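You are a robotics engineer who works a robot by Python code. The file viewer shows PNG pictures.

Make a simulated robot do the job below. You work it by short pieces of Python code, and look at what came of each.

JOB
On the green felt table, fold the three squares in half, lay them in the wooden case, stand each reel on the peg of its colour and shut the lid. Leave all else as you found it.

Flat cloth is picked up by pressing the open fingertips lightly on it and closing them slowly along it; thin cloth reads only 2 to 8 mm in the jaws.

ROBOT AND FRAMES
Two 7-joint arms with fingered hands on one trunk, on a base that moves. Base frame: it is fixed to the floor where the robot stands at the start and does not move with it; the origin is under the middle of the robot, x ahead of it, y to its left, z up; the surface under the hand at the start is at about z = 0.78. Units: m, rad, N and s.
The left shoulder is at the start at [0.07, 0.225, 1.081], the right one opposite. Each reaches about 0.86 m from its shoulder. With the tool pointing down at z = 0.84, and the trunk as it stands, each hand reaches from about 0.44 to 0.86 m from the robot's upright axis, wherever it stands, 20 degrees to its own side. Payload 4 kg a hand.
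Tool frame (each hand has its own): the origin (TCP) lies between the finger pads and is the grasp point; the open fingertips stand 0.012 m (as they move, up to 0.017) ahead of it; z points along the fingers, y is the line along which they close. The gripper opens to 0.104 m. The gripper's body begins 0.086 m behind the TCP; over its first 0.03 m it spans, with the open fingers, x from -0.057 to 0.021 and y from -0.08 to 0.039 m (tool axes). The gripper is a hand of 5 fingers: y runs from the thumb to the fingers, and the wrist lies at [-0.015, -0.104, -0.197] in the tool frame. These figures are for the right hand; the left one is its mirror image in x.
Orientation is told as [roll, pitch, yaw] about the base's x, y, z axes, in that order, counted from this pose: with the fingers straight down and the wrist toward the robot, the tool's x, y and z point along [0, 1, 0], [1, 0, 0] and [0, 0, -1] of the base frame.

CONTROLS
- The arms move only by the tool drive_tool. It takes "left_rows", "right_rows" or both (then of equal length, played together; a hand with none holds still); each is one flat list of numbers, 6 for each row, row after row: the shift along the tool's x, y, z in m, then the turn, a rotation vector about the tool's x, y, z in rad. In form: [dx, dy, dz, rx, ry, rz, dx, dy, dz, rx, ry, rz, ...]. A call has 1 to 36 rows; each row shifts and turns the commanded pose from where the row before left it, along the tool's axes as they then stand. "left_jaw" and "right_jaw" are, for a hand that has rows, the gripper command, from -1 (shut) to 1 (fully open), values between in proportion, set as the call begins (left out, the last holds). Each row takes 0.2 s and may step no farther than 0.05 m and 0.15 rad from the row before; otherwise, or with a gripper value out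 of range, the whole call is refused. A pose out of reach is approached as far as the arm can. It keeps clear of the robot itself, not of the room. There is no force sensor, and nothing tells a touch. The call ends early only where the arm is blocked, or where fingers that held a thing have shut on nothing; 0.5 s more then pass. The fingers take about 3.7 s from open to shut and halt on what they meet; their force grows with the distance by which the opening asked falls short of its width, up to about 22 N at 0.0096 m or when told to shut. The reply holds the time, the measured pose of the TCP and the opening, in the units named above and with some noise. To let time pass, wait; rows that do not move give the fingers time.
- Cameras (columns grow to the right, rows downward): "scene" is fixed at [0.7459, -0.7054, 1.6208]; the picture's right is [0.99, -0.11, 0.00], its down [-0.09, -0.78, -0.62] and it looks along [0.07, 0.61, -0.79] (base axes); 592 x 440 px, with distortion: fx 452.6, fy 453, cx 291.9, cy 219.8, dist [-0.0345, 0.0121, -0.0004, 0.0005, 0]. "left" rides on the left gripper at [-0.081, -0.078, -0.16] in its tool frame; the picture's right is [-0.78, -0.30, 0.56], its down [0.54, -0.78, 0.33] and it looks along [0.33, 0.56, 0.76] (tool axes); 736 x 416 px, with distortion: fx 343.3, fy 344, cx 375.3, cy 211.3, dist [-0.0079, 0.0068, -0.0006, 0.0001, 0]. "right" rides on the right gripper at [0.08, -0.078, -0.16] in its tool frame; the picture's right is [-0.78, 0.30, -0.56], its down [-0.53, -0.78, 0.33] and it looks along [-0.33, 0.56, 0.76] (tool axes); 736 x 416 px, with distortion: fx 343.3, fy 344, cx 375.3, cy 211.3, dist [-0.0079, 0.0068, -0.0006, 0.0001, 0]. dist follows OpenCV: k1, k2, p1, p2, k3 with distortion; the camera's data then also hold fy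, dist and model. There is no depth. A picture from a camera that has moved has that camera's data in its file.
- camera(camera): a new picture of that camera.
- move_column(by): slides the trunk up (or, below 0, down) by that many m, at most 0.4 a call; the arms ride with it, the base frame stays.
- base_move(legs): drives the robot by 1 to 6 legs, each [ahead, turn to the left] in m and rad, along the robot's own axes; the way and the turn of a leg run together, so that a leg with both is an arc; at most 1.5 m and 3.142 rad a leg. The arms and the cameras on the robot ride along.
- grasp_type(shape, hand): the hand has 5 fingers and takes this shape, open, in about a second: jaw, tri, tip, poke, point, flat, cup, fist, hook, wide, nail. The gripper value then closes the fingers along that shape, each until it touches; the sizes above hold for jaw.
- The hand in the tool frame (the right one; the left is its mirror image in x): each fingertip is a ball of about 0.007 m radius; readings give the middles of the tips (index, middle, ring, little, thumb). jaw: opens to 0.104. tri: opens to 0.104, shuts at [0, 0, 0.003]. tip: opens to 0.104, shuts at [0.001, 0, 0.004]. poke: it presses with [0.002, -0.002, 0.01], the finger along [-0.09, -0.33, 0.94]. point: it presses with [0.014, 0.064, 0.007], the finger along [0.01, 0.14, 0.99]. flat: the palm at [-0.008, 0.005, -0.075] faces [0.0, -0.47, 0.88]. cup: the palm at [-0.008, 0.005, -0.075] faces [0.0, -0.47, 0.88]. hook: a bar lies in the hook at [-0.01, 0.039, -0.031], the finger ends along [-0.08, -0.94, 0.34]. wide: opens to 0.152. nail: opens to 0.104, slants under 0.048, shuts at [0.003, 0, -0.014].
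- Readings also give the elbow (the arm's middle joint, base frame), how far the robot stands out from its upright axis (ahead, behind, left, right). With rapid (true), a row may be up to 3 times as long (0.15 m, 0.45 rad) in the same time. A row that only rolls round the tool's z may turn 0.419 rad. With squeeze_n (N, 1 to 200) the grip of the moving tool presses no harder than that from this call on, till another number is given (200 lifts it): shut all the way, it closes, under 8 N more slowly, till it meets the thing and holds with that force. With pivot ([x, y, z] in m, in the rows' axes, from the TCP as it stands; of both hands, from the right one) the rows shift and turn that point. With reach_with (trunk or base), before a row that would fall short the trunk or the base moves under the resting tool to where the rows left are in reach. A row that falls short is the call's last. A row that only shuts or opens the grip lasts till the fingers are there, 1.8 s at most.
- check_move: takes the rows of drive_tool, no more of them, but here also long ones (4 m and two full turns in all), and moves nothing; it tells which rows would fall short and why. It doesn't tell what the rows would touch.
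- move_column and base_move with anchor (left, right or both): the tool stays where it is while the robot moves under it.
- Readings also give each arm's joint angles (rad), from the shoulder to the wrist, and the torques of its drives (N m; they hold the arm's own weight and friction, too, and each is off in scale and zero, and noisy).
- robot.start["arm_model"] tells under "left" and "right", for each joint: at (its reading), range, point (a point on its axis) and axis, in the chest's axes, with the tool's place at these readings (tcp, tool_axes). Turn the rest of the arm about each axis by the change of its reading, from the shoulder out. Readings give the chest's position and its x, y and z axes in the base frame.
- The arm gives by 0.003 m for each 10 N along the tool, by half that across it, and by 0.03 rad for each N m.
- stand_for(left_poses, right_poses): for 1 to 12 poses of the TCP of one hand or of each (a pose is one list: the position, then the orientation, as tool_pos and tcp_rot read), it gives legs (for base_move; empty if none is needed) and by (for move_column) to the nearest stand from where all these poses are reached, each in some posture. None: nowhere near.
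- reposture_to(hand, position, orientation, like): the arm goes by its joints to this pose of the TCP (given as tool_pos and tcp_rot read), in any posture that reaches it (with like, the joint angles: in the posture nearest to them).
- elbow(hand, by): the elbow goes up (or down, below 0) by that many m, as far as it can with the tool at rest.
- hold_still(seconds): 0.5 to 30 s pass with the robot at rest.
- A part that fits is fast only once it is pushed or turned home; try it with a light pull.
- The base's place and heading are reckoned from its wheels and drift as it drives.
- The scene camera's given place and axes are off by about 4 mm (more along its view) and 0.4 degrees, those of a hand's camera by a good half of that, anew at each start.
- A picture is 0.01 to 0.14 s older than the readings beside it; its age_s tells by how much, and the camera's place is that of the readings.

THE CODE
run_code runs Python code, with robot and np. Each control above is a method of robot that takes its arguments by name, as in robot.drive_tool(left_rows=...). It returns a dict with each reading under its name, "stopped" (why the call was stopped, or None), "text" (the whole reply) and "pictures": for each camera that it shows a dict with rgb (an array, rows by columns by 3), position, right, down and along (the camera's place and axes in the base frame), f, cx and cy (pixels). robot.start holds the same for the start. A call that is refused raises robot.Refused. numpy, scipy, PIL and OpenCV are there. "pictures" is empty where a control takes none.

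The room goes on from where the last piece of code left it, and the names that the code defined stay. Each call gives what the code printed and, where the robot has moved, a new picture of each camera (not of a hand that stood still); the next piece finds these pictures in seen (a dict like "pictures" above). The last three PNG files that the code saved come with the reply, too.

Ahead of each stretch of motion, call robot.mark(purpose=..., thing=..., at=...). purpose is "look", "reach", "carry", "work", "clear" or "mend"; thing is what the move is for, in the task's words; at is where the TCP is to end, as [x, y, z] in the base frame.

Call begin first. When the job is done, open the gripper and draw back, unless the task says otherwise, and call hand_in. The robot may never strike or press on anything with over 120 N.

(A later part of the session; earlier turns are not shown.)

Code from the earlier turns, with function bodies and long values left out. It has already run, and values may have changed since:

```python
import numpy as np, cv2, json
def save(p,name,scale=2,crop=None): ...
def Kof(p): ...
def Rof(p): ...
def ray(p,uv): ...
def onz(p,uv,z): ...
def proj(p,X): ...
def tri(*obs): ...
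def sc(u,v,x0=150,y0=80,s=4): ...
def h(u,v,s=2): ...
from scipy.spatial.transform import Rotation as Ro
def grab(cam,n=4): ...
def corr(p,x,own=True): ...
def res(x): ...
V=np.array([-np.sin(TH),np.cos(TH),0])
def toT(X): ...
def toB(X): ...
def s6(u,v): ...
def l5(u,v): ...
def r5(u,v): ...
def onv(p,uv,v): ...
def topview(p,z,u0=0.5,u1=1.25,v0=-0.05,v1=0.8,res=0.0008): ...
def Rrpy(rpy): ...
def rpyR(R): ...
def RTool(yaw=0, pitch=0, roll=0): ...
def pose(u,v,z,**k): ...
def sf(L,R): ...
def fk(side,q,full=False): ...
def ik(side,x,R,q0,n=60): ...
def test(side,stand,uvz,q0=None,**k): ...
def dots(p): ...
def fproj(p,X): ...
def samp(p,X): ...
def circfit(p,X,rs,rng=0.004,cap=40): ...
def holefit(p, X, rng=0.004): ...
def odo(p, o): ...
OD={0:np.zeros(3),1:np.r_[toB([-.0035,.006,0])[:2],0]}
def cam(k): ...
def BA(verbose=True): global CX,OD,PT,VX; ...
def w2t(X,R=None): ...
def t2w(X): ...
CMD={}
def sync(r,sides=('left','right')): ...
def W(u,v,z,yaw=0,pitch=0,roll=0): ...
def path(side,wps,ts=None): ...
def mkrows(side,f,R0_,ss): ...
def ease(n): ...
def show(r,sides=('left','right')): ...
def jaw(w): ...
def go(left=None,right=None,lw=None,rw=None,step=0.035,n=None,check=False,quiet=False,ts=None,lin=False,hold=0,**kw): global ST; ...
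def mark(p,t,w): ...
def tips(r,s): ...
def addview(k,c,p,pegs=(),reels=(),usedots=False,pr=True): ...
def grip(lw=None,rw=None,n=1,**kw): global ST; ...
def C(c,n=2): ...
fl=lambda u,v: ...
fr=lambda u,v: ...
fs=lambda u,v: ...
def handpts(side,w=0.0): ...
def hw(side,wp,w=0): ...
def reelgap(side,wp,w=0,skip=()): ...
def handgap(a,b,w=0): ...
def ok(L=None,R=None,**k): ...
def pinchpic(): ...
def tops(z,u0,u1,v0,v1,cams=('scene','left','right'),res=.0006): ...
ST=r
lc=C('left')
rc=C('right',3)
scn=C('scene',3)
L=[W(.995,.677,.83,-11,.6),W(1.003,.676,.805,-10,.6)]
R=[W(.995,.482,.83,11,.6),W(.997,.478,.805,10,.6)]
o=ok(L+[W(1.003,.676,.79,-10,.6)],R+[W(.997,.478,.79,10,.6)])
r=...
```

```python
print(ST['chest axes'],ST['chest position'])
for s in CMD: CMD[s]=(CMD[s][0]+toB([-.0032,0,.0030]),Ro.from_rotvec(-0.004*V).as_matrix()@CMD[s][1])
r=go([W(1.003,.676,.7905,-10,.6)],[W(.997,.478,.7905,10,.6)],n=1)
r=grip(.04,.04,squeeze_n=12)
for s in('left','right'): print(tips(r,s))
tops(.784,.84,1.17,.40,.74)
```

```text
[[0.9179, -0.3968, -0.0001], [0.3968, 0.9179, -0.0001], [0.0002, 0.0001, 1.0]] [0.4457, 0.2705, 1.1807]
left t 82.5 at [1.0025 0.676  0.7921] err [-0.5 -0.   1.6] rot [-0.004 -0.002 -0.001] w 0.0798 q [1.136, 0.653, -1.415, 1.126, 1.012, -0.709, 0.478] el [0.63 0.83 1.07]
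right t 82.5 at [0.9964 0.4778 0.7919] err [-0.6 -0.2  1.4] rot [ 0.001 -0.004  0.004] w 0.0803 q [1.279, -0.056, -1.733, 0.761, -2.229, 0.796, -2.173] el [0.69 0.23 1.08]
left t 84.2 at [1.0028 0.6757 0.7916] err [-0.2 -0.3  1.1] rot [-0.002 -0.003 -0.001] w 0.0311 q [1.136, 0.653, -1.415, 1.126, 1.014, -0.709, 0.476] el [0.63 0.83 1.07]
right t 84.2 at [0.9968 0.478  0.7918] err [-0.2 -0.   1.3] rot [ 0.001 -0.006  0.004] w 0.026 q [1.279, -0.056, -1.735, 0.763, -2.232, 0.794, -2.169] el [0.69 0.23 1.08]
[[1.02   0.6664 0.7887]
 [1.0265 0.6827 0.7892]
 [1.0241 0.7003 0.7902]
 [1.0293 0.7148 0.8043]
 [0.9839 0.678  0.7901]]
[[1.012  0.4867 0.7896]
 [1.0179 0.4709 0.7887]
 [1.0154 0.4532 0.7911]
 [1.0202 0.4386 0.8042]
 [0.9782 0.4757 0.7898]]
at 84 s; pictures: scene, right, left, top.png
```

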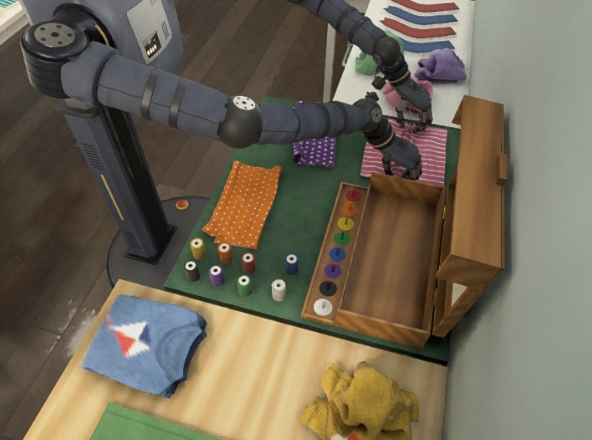

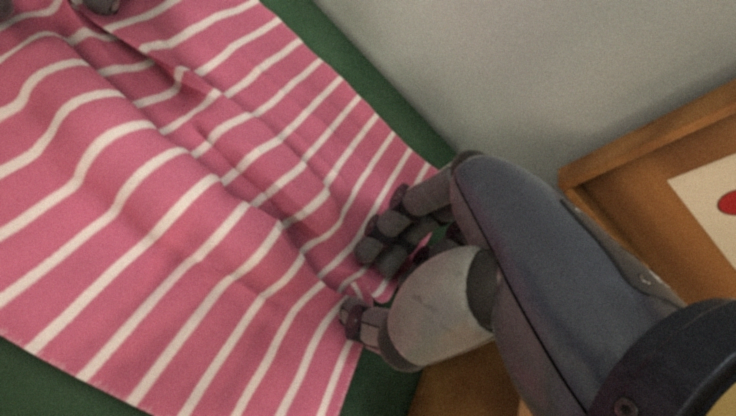

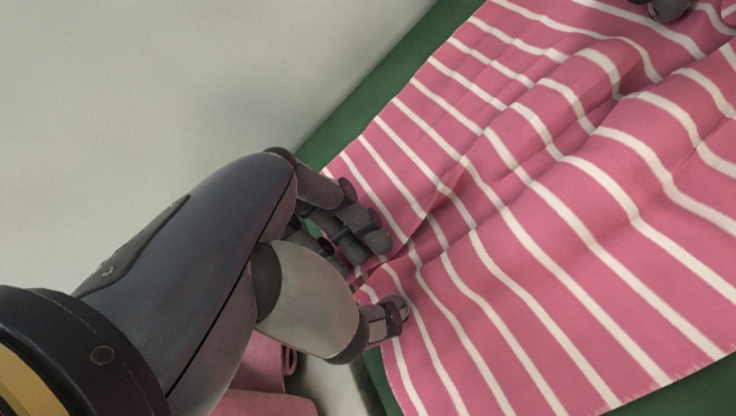

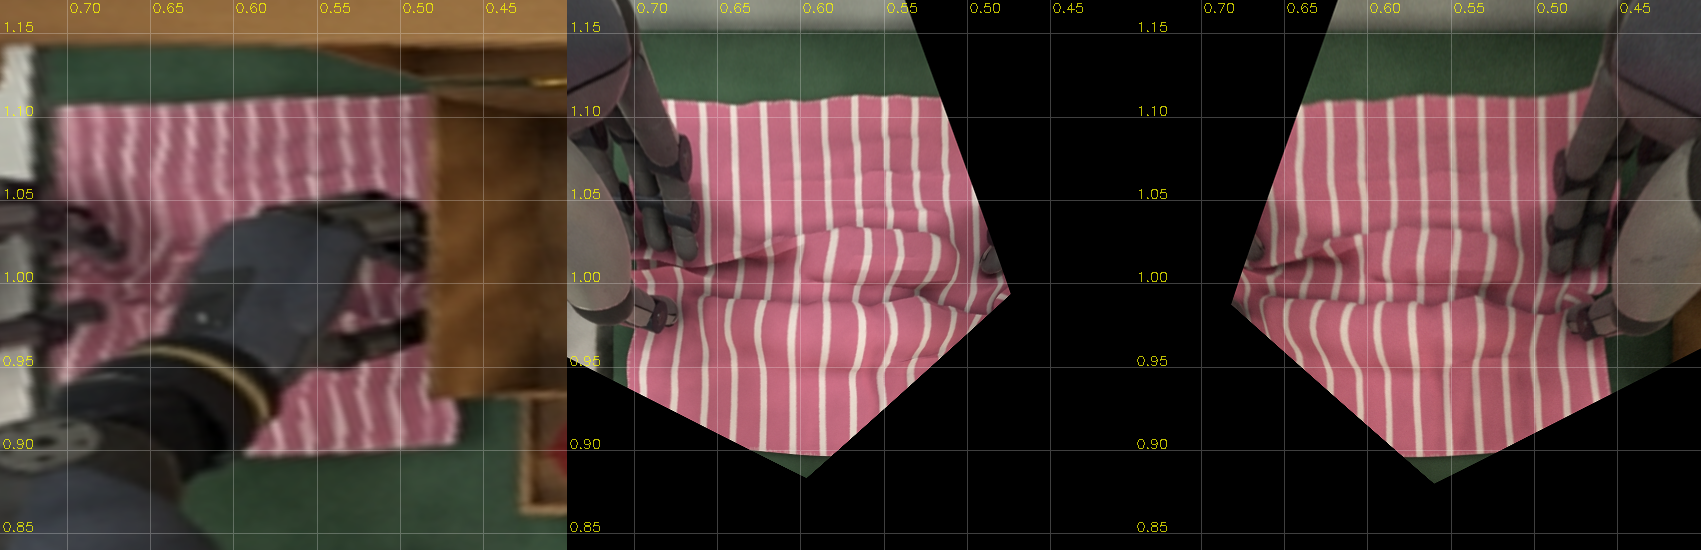

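```python
r=go([W(1.013,.675,.7906,-10,0)],[W(1.008,.479,.7906,10,0)],lw=0,rw=0,n=5,lin=True,hold=3,squeeze_n=12)
for s in('left','right'): print(np.array(r[s+'_fingertips']))
pinchpic()
tops(.784,.84,1.17,.40,.74)
```

```text
left t 86.6 at [1.0124 0.6752 0.7925] err [-0.6  0.2  1.9] rot [ 0.    -0.004 -0.002] w 0.0051 q [1.148, 0.613, -1.412, 1.052, 1.054, -0.714, 0.421] el [0.64 0.82 1.07]
right t 86.6 at [1.0071 0.4793 0.7929] err [-0.9  0.3  2.3] rot [-0.002 -0.007  0.004] w 0.0016 q [1.246, -0.106, -1.635, 0.641, -2.238, 0.794, -2.292] el [0.68 0.25 1.08]
[[-0.006   0.007   0.0035]
 [ 0.011   0.0041  0.0023]
 [ 0.0272  0.0028  0.0009]
 [ 0.0431  0.0061 -0.0124]
 [-0.0008 -0.0061  0.0007]]
[[ 0.0062  0.0053  0.0046]
 [-0.0113  0.0052  0.0035]
 [-0.0276 -0.0006 -0.0009]
 [-0.0431  0.0022 -0.0116]
 [ 0.0012 -0.0092  0.0026]]
at 87 s; pictures: scene, right, left, p.png, top.png
```

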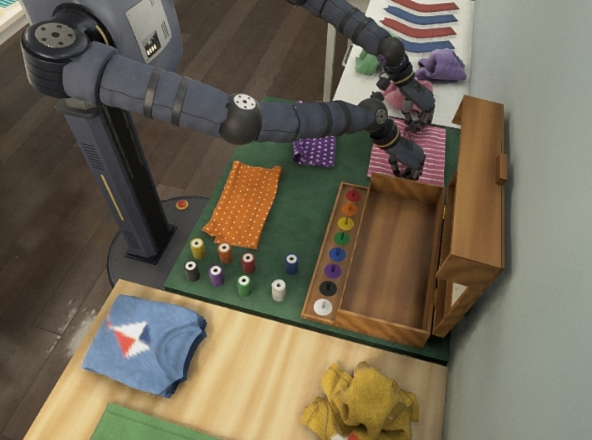

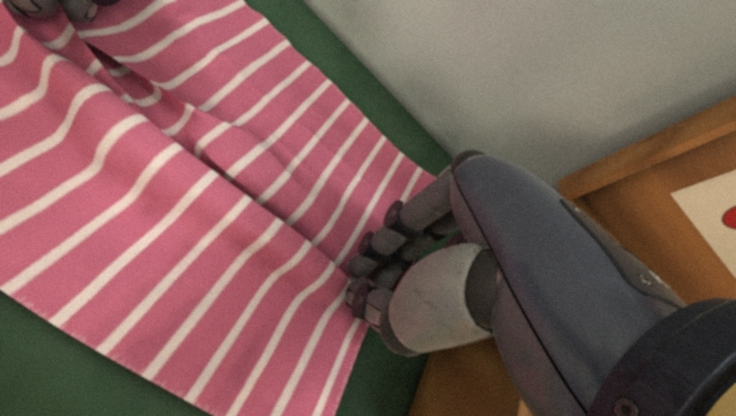

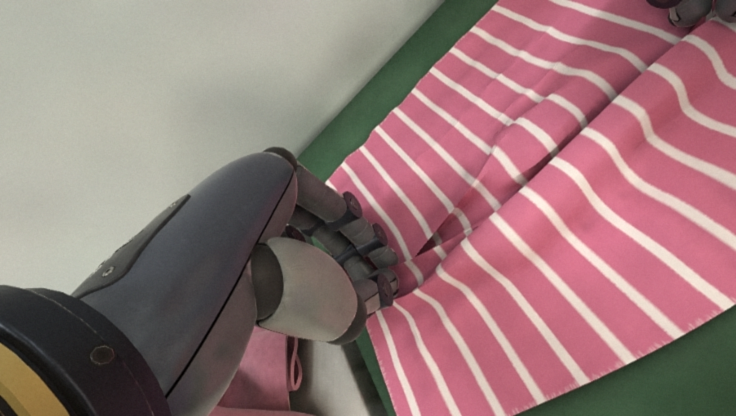

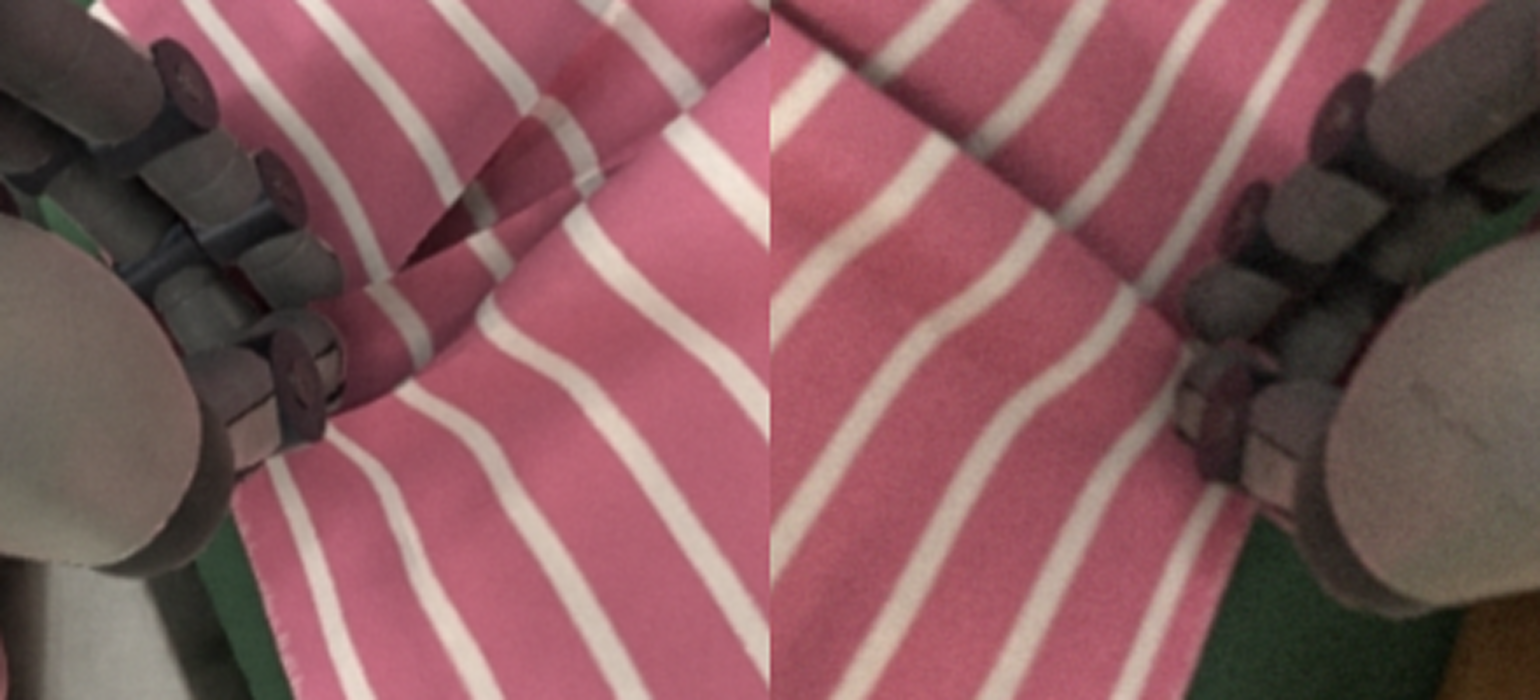

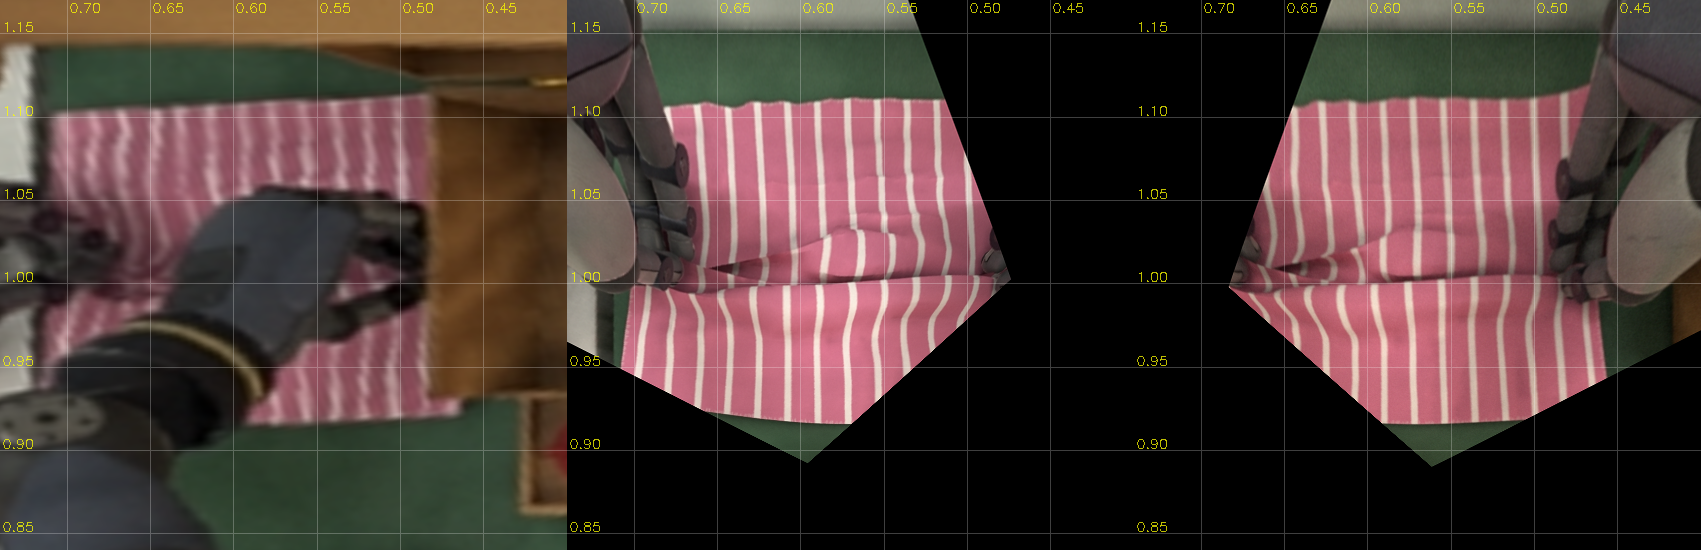

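```python
mark('work','pink square',W(1.0,.48,.9,10))
r=go([W(1.01,.675,.83,-10,2)],[W(1.005,.481,.83,10,2)],n=5)
for s in('left','right'): print(np.array(r[s+'_fingertips']))
pinchpic()
tops(.784,.84,1.17,.40,.74)
```

```text
left t 88.3 at [1.0099 0.6747 0.8305] err [-0.1 -0.3  0.5] rot [-0.004  0.    -0.002] w 0.0021 q [1.197, 0.682, -1.415, 1.183, 1.028, -0.752, 0.492] el [0.63 0.83 1.09]
right t 88.3 at [1.0045 0.481  0.8299] err [-0.5  0.  -0.1] rot [0.003 0.003 0.004] w 0.0016 q [1.309, -0.035, -1.639, 0.817, -2.271, 0.869, -2.199] el [0.69 0.22 1.1 ]
[[-0.0062  0.0069  0.0043]
 [ 0.0107  0.004   0.0028]
 [ 0.0279  0.0007  0.0013]
 [ 0.0416  0.0013 -0.0119]
 [-0.0014 -0.0054  0.0013]]
[[ 0.0062  0.0053  0.0046]
 [-0.0104  0.0032  0.0038]
 [-0.0276 -0.0006 -0.0009]
 [-0.0431  0.0022 -0.0116]
 [ 0.0012 -0.0092  0.0026]]
at 88 s; pictures: scene, right, left, p.png, top.png
```

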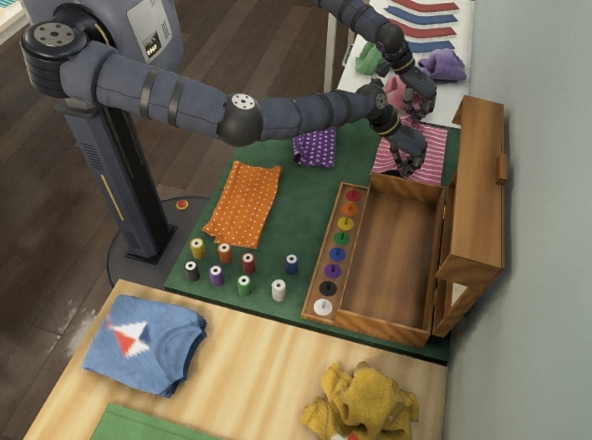

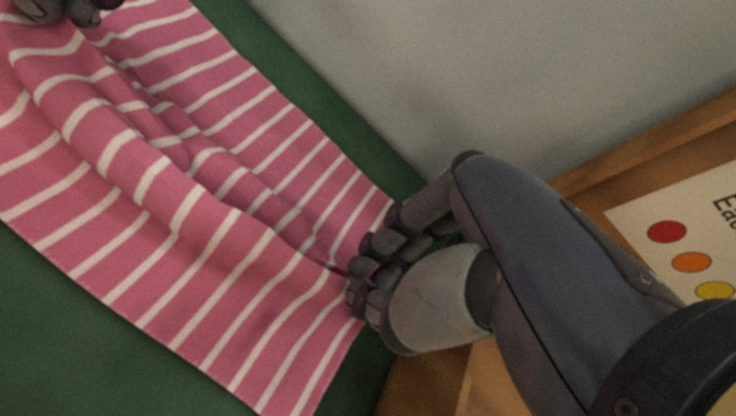

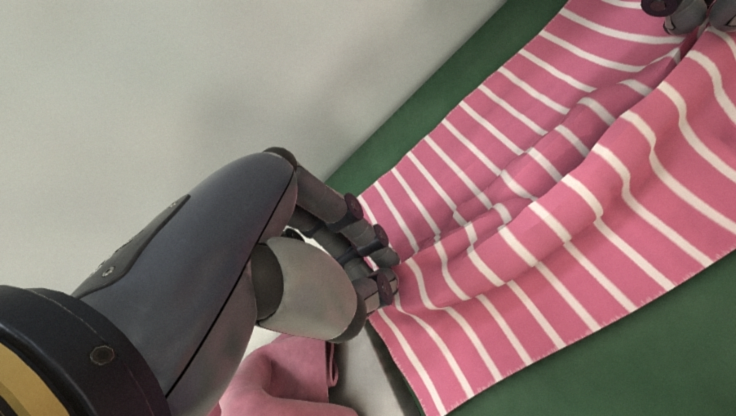

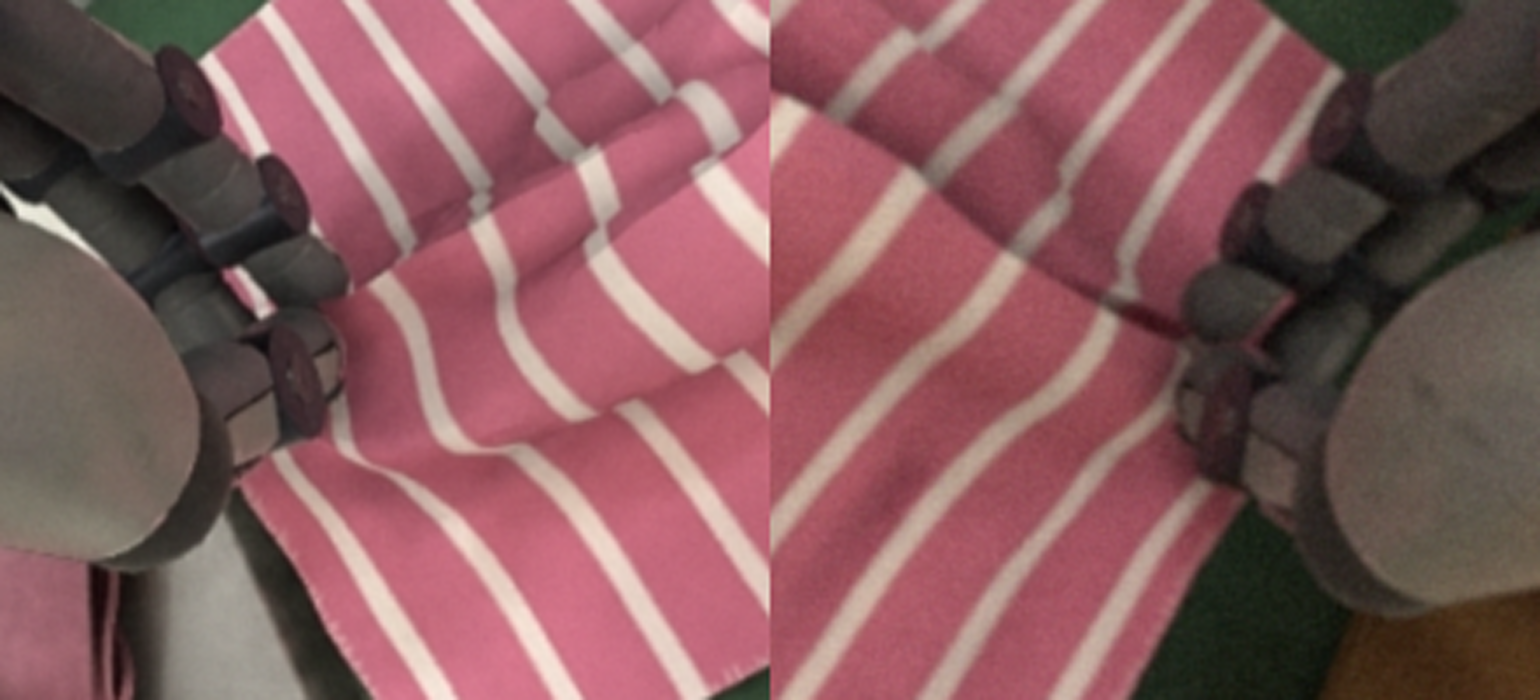

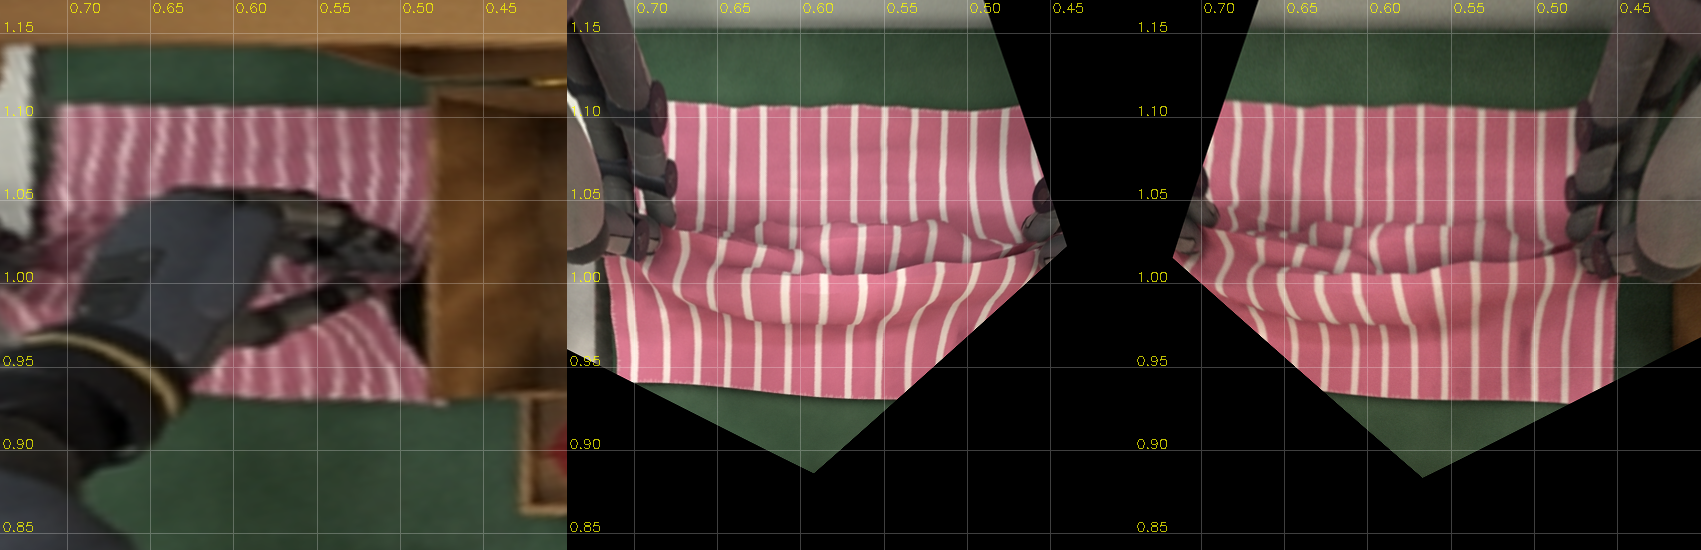

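```python
L=[W(1.005,.676,.88,-11,8),W(.995,.675,.94,-12,14)]; R=[W(1.003,.478,.88,11,8),W(.995,.474,.94,12,14)]
o=ok(L,R); print(o)
if o[0]:
    r=go(L,R,step=.022)
    lc=C('left'); rc=C('right',3); scn=C('scene',3)
    save(lc,'l.png',2); save(rc,'r.png',2); save(scn,'s.png',7,(340,60,490,220))
```

```text
(True, 'every row is in reach')
left t 90.9 at [0.9947 0.6753 0.9403] err [-0.3  0.3  0.3] rot [-0.004  0.001  0.003] w 0.0021 q [1.26, 0.885, -1.344, 1.539, 0.883, -0.768, 0.658] el [0.6  0.89 1.12]
right t 90.9 at [0.9945 0.4747 0.9401] err [-0.5  0.7  0.1] rot [0.003 0.003 0.004] w 0.0014 q [1.457, 0.168, -1.635, 1.272, -2.463, 0.979, -1.951] el [0.7  0.16 1.14]
at 91 s; pictures: scene, right, left, l.png, r.png, s.png
```

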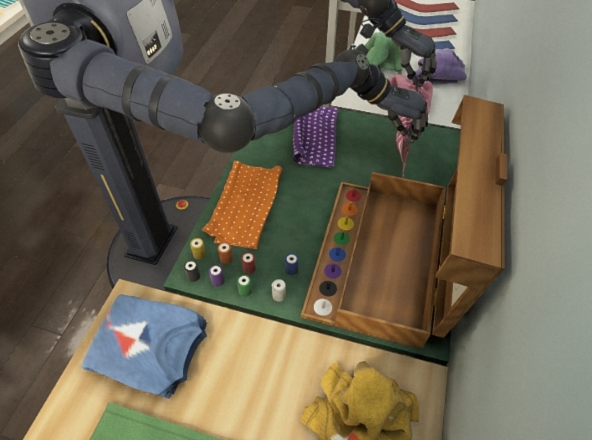

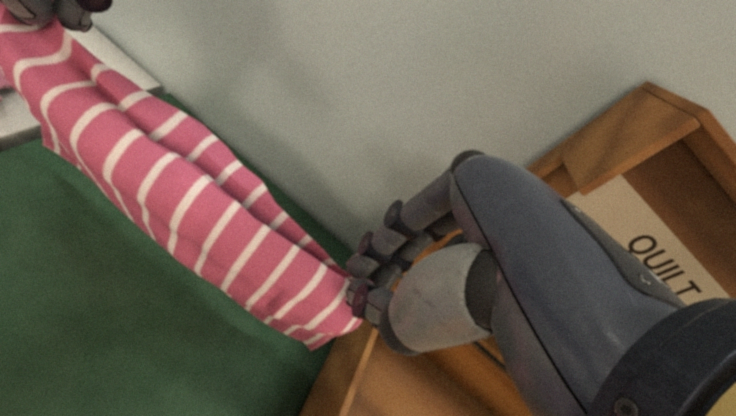

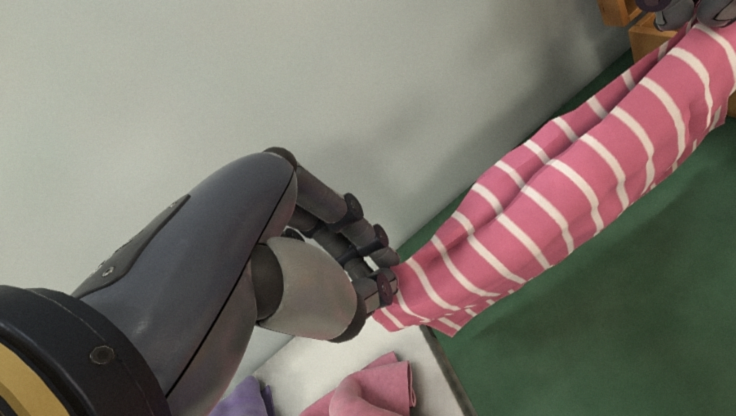

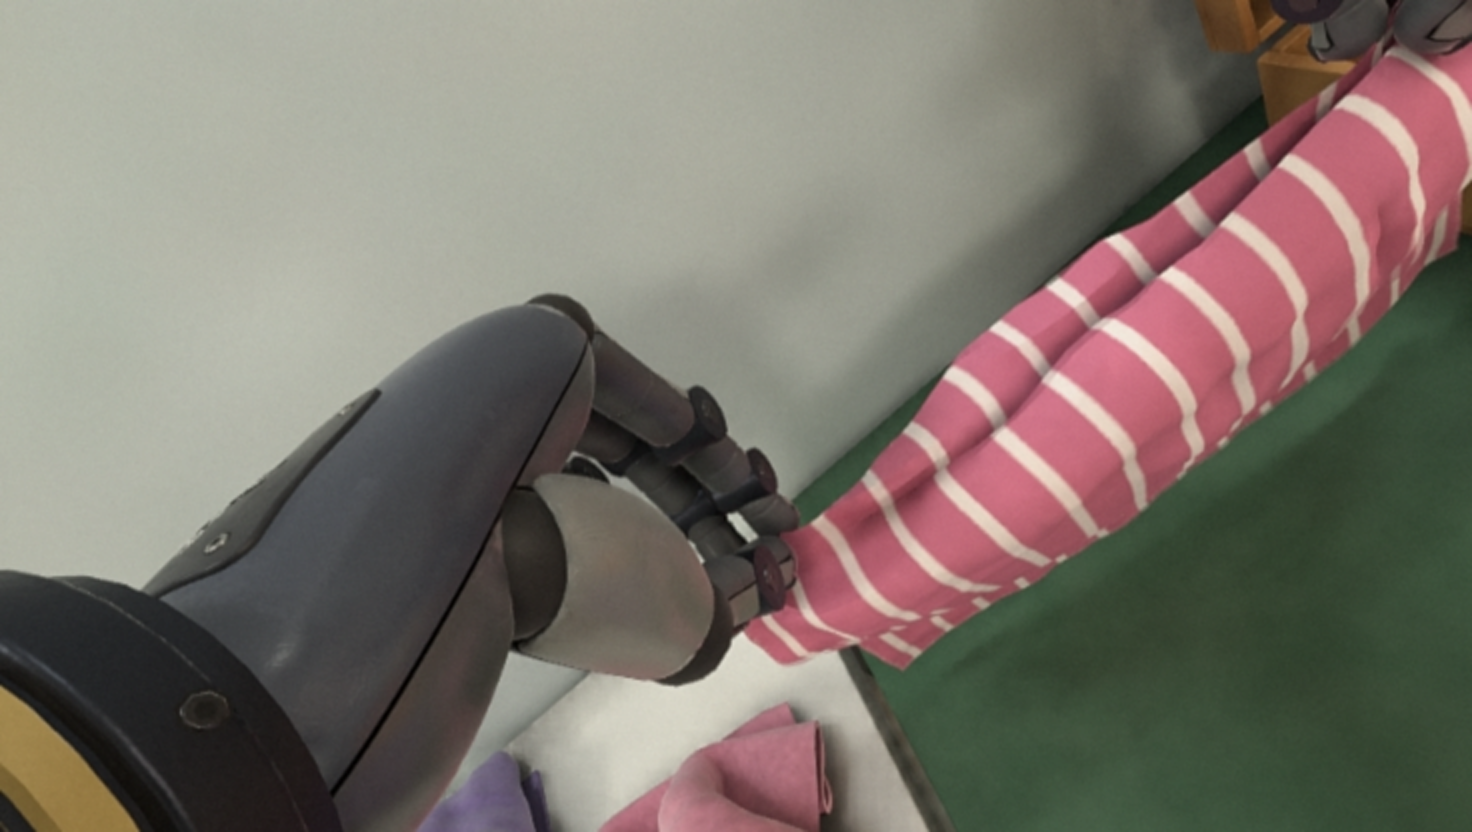

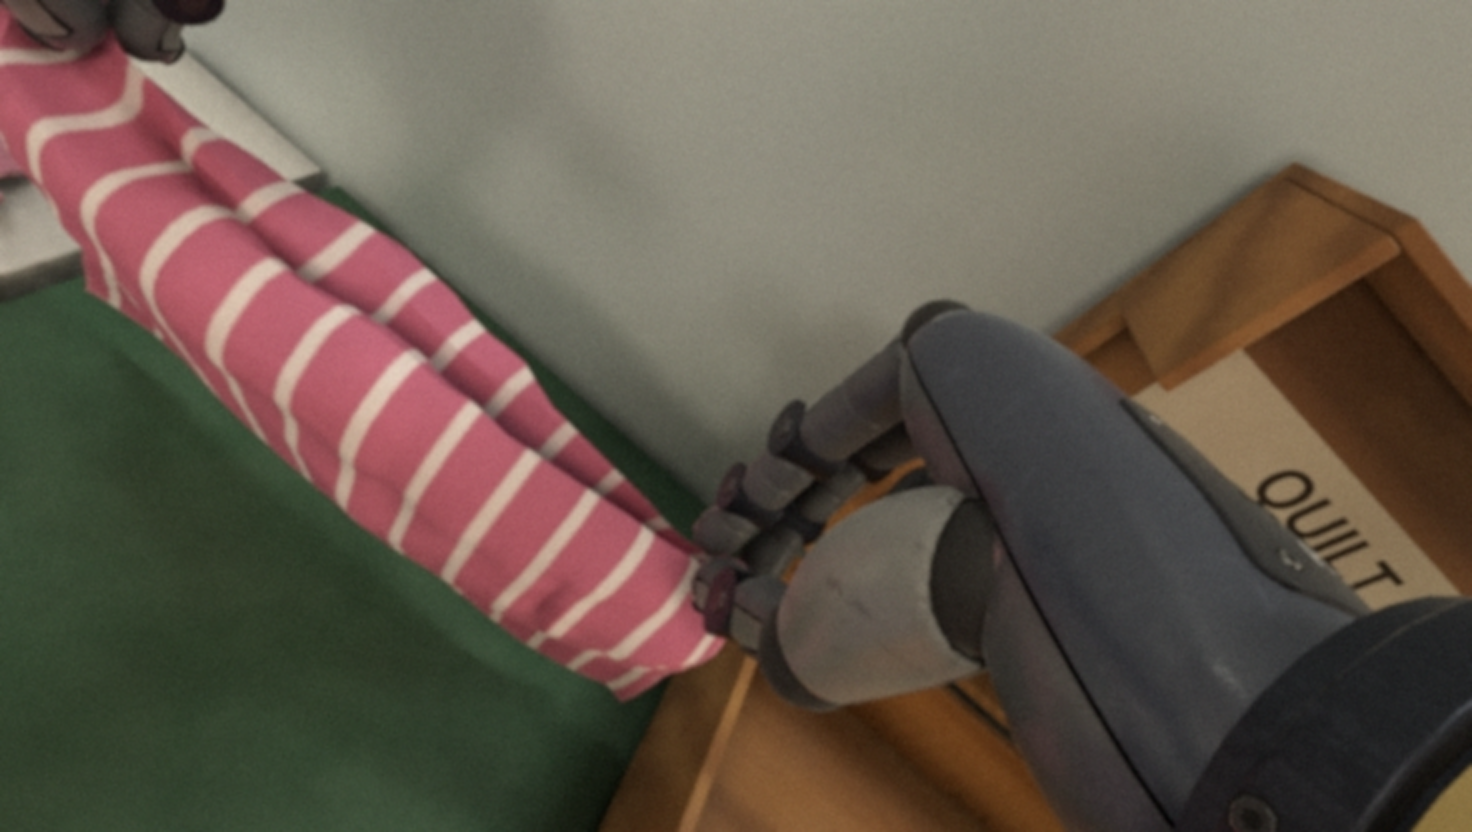

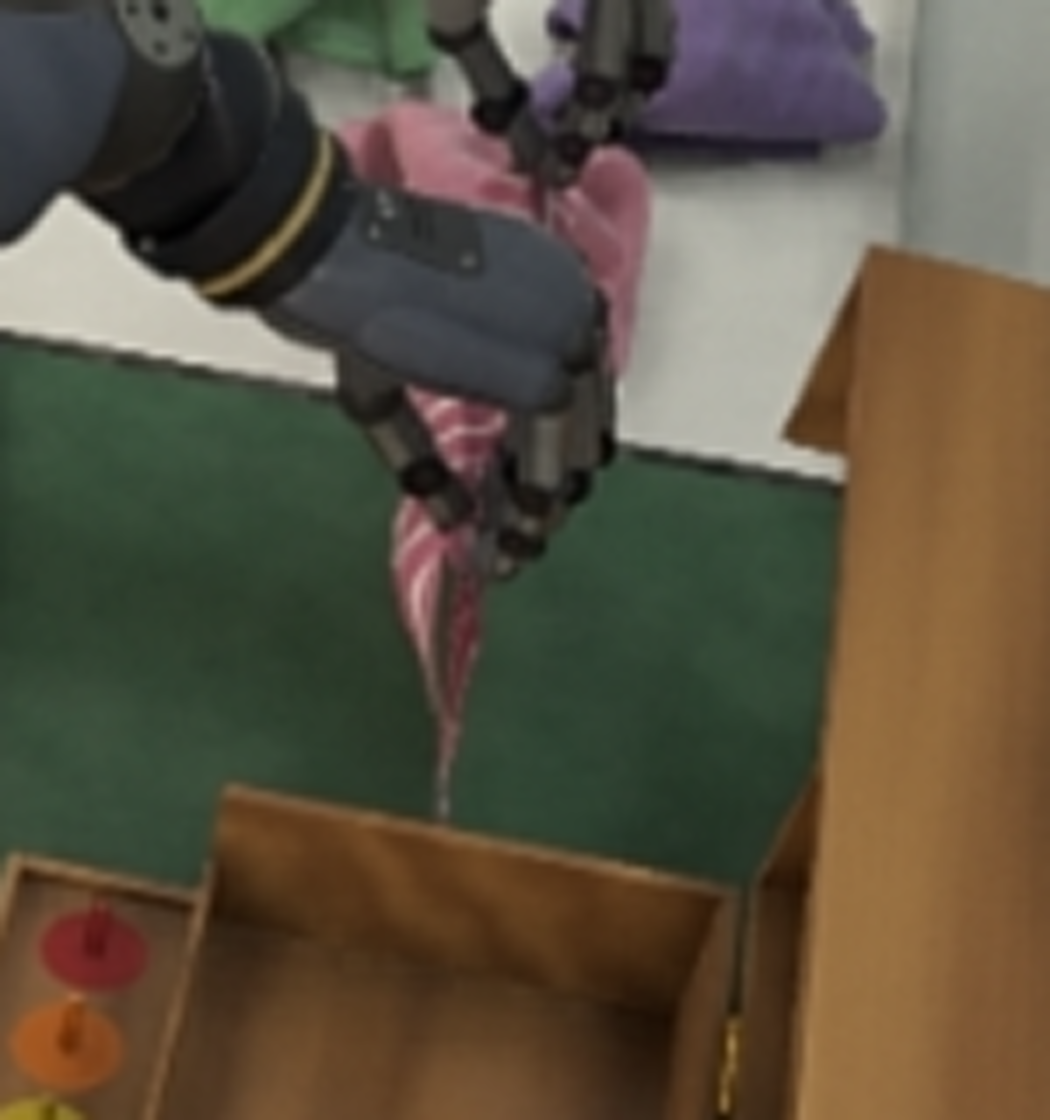

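```python
for n,o in {'nearL':[(lc,(452,335)),(rc,(43,145))],'nearR':[(rc,(311,350)),(lc,(727,124))]}.items():
    X,e=tri(*o); print(n,toT(X),e)
BOX={'wallL':((.932,.408,.78),(1.108,.414,.853)),'wallR':((.932,.042,.78),(1.108,.048,.853)),'back':((1.10,.042,.78),(1.108,.414,.853)),'front':((.931,.042,.78),(.937,.414,.824)),
'pegs':((.897,.06,.78),(.904,.39,.814)),'lidrail':((1.108,.042,.85),(1.135,.414,.86)),'lidtop':((1.128,.042,.85),(1.16,.414,1.1)),'lidfront':((1.074,.042,1.088),(1.152,.414,1.101)),
'skL':((1.068,.408,1.03),(1.15,.414,1.1)),'skR':((1.068,.042,1.03),(1.15,.048,1.1)),'railL':((1.108,.408,.85),(1.15,.414,1.1)),'railR':((1.108,.042,.85),(1.15,.048,1.1))}
def boxgap(side,wp,w=0,skip=()):
    X,rad=hw(side,wp,w); out={}
    for k,(a,b) in BOX.items():
        if k in skip: continue
        d=np.maximum(np.maximum(np.array(a)-X,X-np.array(b)),0); out[k]=(np.linalg.norm(d,axis=1)-rad).min()
    k=min(out,key=out.get); return k,round(float(out[k]),3)
def pair(u,v,z,p,h=.1005,y=12): return W(u,v+h,z,-y,p),W(u,v-h,z,y,p)
def pairs(ls,**k):
    ps=[pair(*a,**k) for a in ls]; return [p[0] for p in ps],[p[1] for p in ps]
L,R=pairs([(.99,.555,.978,16),(.99,.42,.988,18),(1.0,.26,.982,18),(1.035,.229,.945,18),(1.075,.229,.905,18)])
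L2,R2=pairs([(1.062,.229,.882,19),(1.03,.229,.85,23),(.985,.229,.812,28)])
for a,b in zip(L+L2,R+R2): print(boxgap('left',a),boxgap('right',b),boxgap('right',b,.03))
print(ok(L+L2,R+R2))
```

```text
nearL [1.0117 0.6934 0.8055] [array([0.3, 0.4]), array([ 0.5, -0.4])]
nearR [1.0081 0.4432 0.8134] [array([-0.8,  1.1]), array([-1.5, -0.9])]
('skL', 0.23) ('skL', 0.042) ('skL', 0.032)
('skL', 0.104) ('lidfront', 0.063) ('lidfront', 0.06)
('skL', 0.033) ('lidfront', 0.055) ('lidfront', 0.055)
('skL', 0.03) ('skR', 0.032) ('skR', 0.032)
('lidtop', 0.017) ('lidtop', 0.017) ('lidtop', 0.007)
('lidtop', 0.03) ('lidtop', 0.03) ('lidtop', 0.02)
('wallL', 0.031) ('wallR', 0.033) ('back', 0.036)
('front', -0.002) ('front', -0.002) ('front', -0.007)
(True, 'every row is in reach')
at 91 s; pictures: scene
```

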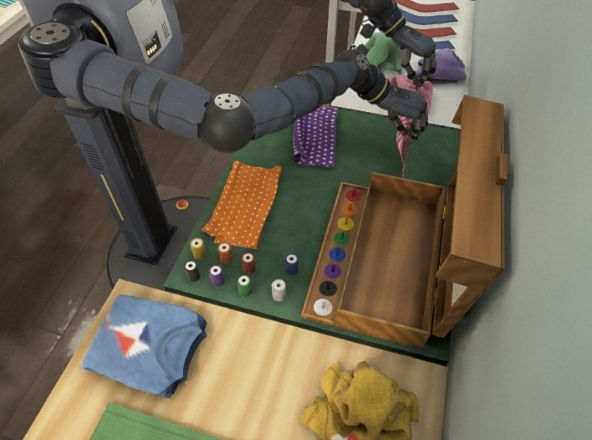

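```python
L,R=pairs([(.98,.555,.992,16),(.975,.42,1.005,18),(.98,.275,1.0,18),(1.02,.232,.968,18),(1.068,.229,.935,18)])
for a,b in zip(L,R): print(boxgap('left',a),boxgap('right',b))
o=ok(L,R,step=.028); print(o)
if o[0]:
    mark('carry','pink square',W(.98,.128,.815,12))
    r=go(L,R,step=.028)
    lc=C('left'); rc=C('right',3); scn=C('scene',3)
    save(lc,'l.png',2); save(rc,'r.png',2); save(scn,'s.png',5,(280,120,520,350))
```

```text
('skL', 0.232) ('skL', 0.05)
('skL', 0.112) ('lidfront', 0.072)
('skL', 0.052) ('lidfront', 0.069)
('skL', 0.033) ('skR', 0.04)
('skL', 0.021) ('skR', 0.023)
(True, 'every row is in reach')
left t 95.3 at [1.0685 0.3295 0.9358] err [ 0.5 -0.   0.8] rot [-0.003  0.002  0.001] w 0.0021 q [1.365, -0.101, -1.464, 0.731, 0.599, -0.796, 0.969] el [0.7  0.59 1.12]
right t 95.3 at [1.068  0.1286 0.9342] err [ 0.   0.1 -0.8] rot [ 0.004 -0.003  0.003] w 0.0014 q [1.457, 0.738, -1.674, 1.105, -1.848, 0.429, -2.794] el [ 0.63 -0.02  1.15]
at 96 s; pictures: scene, right, left, l.png, r.png, s.png
```

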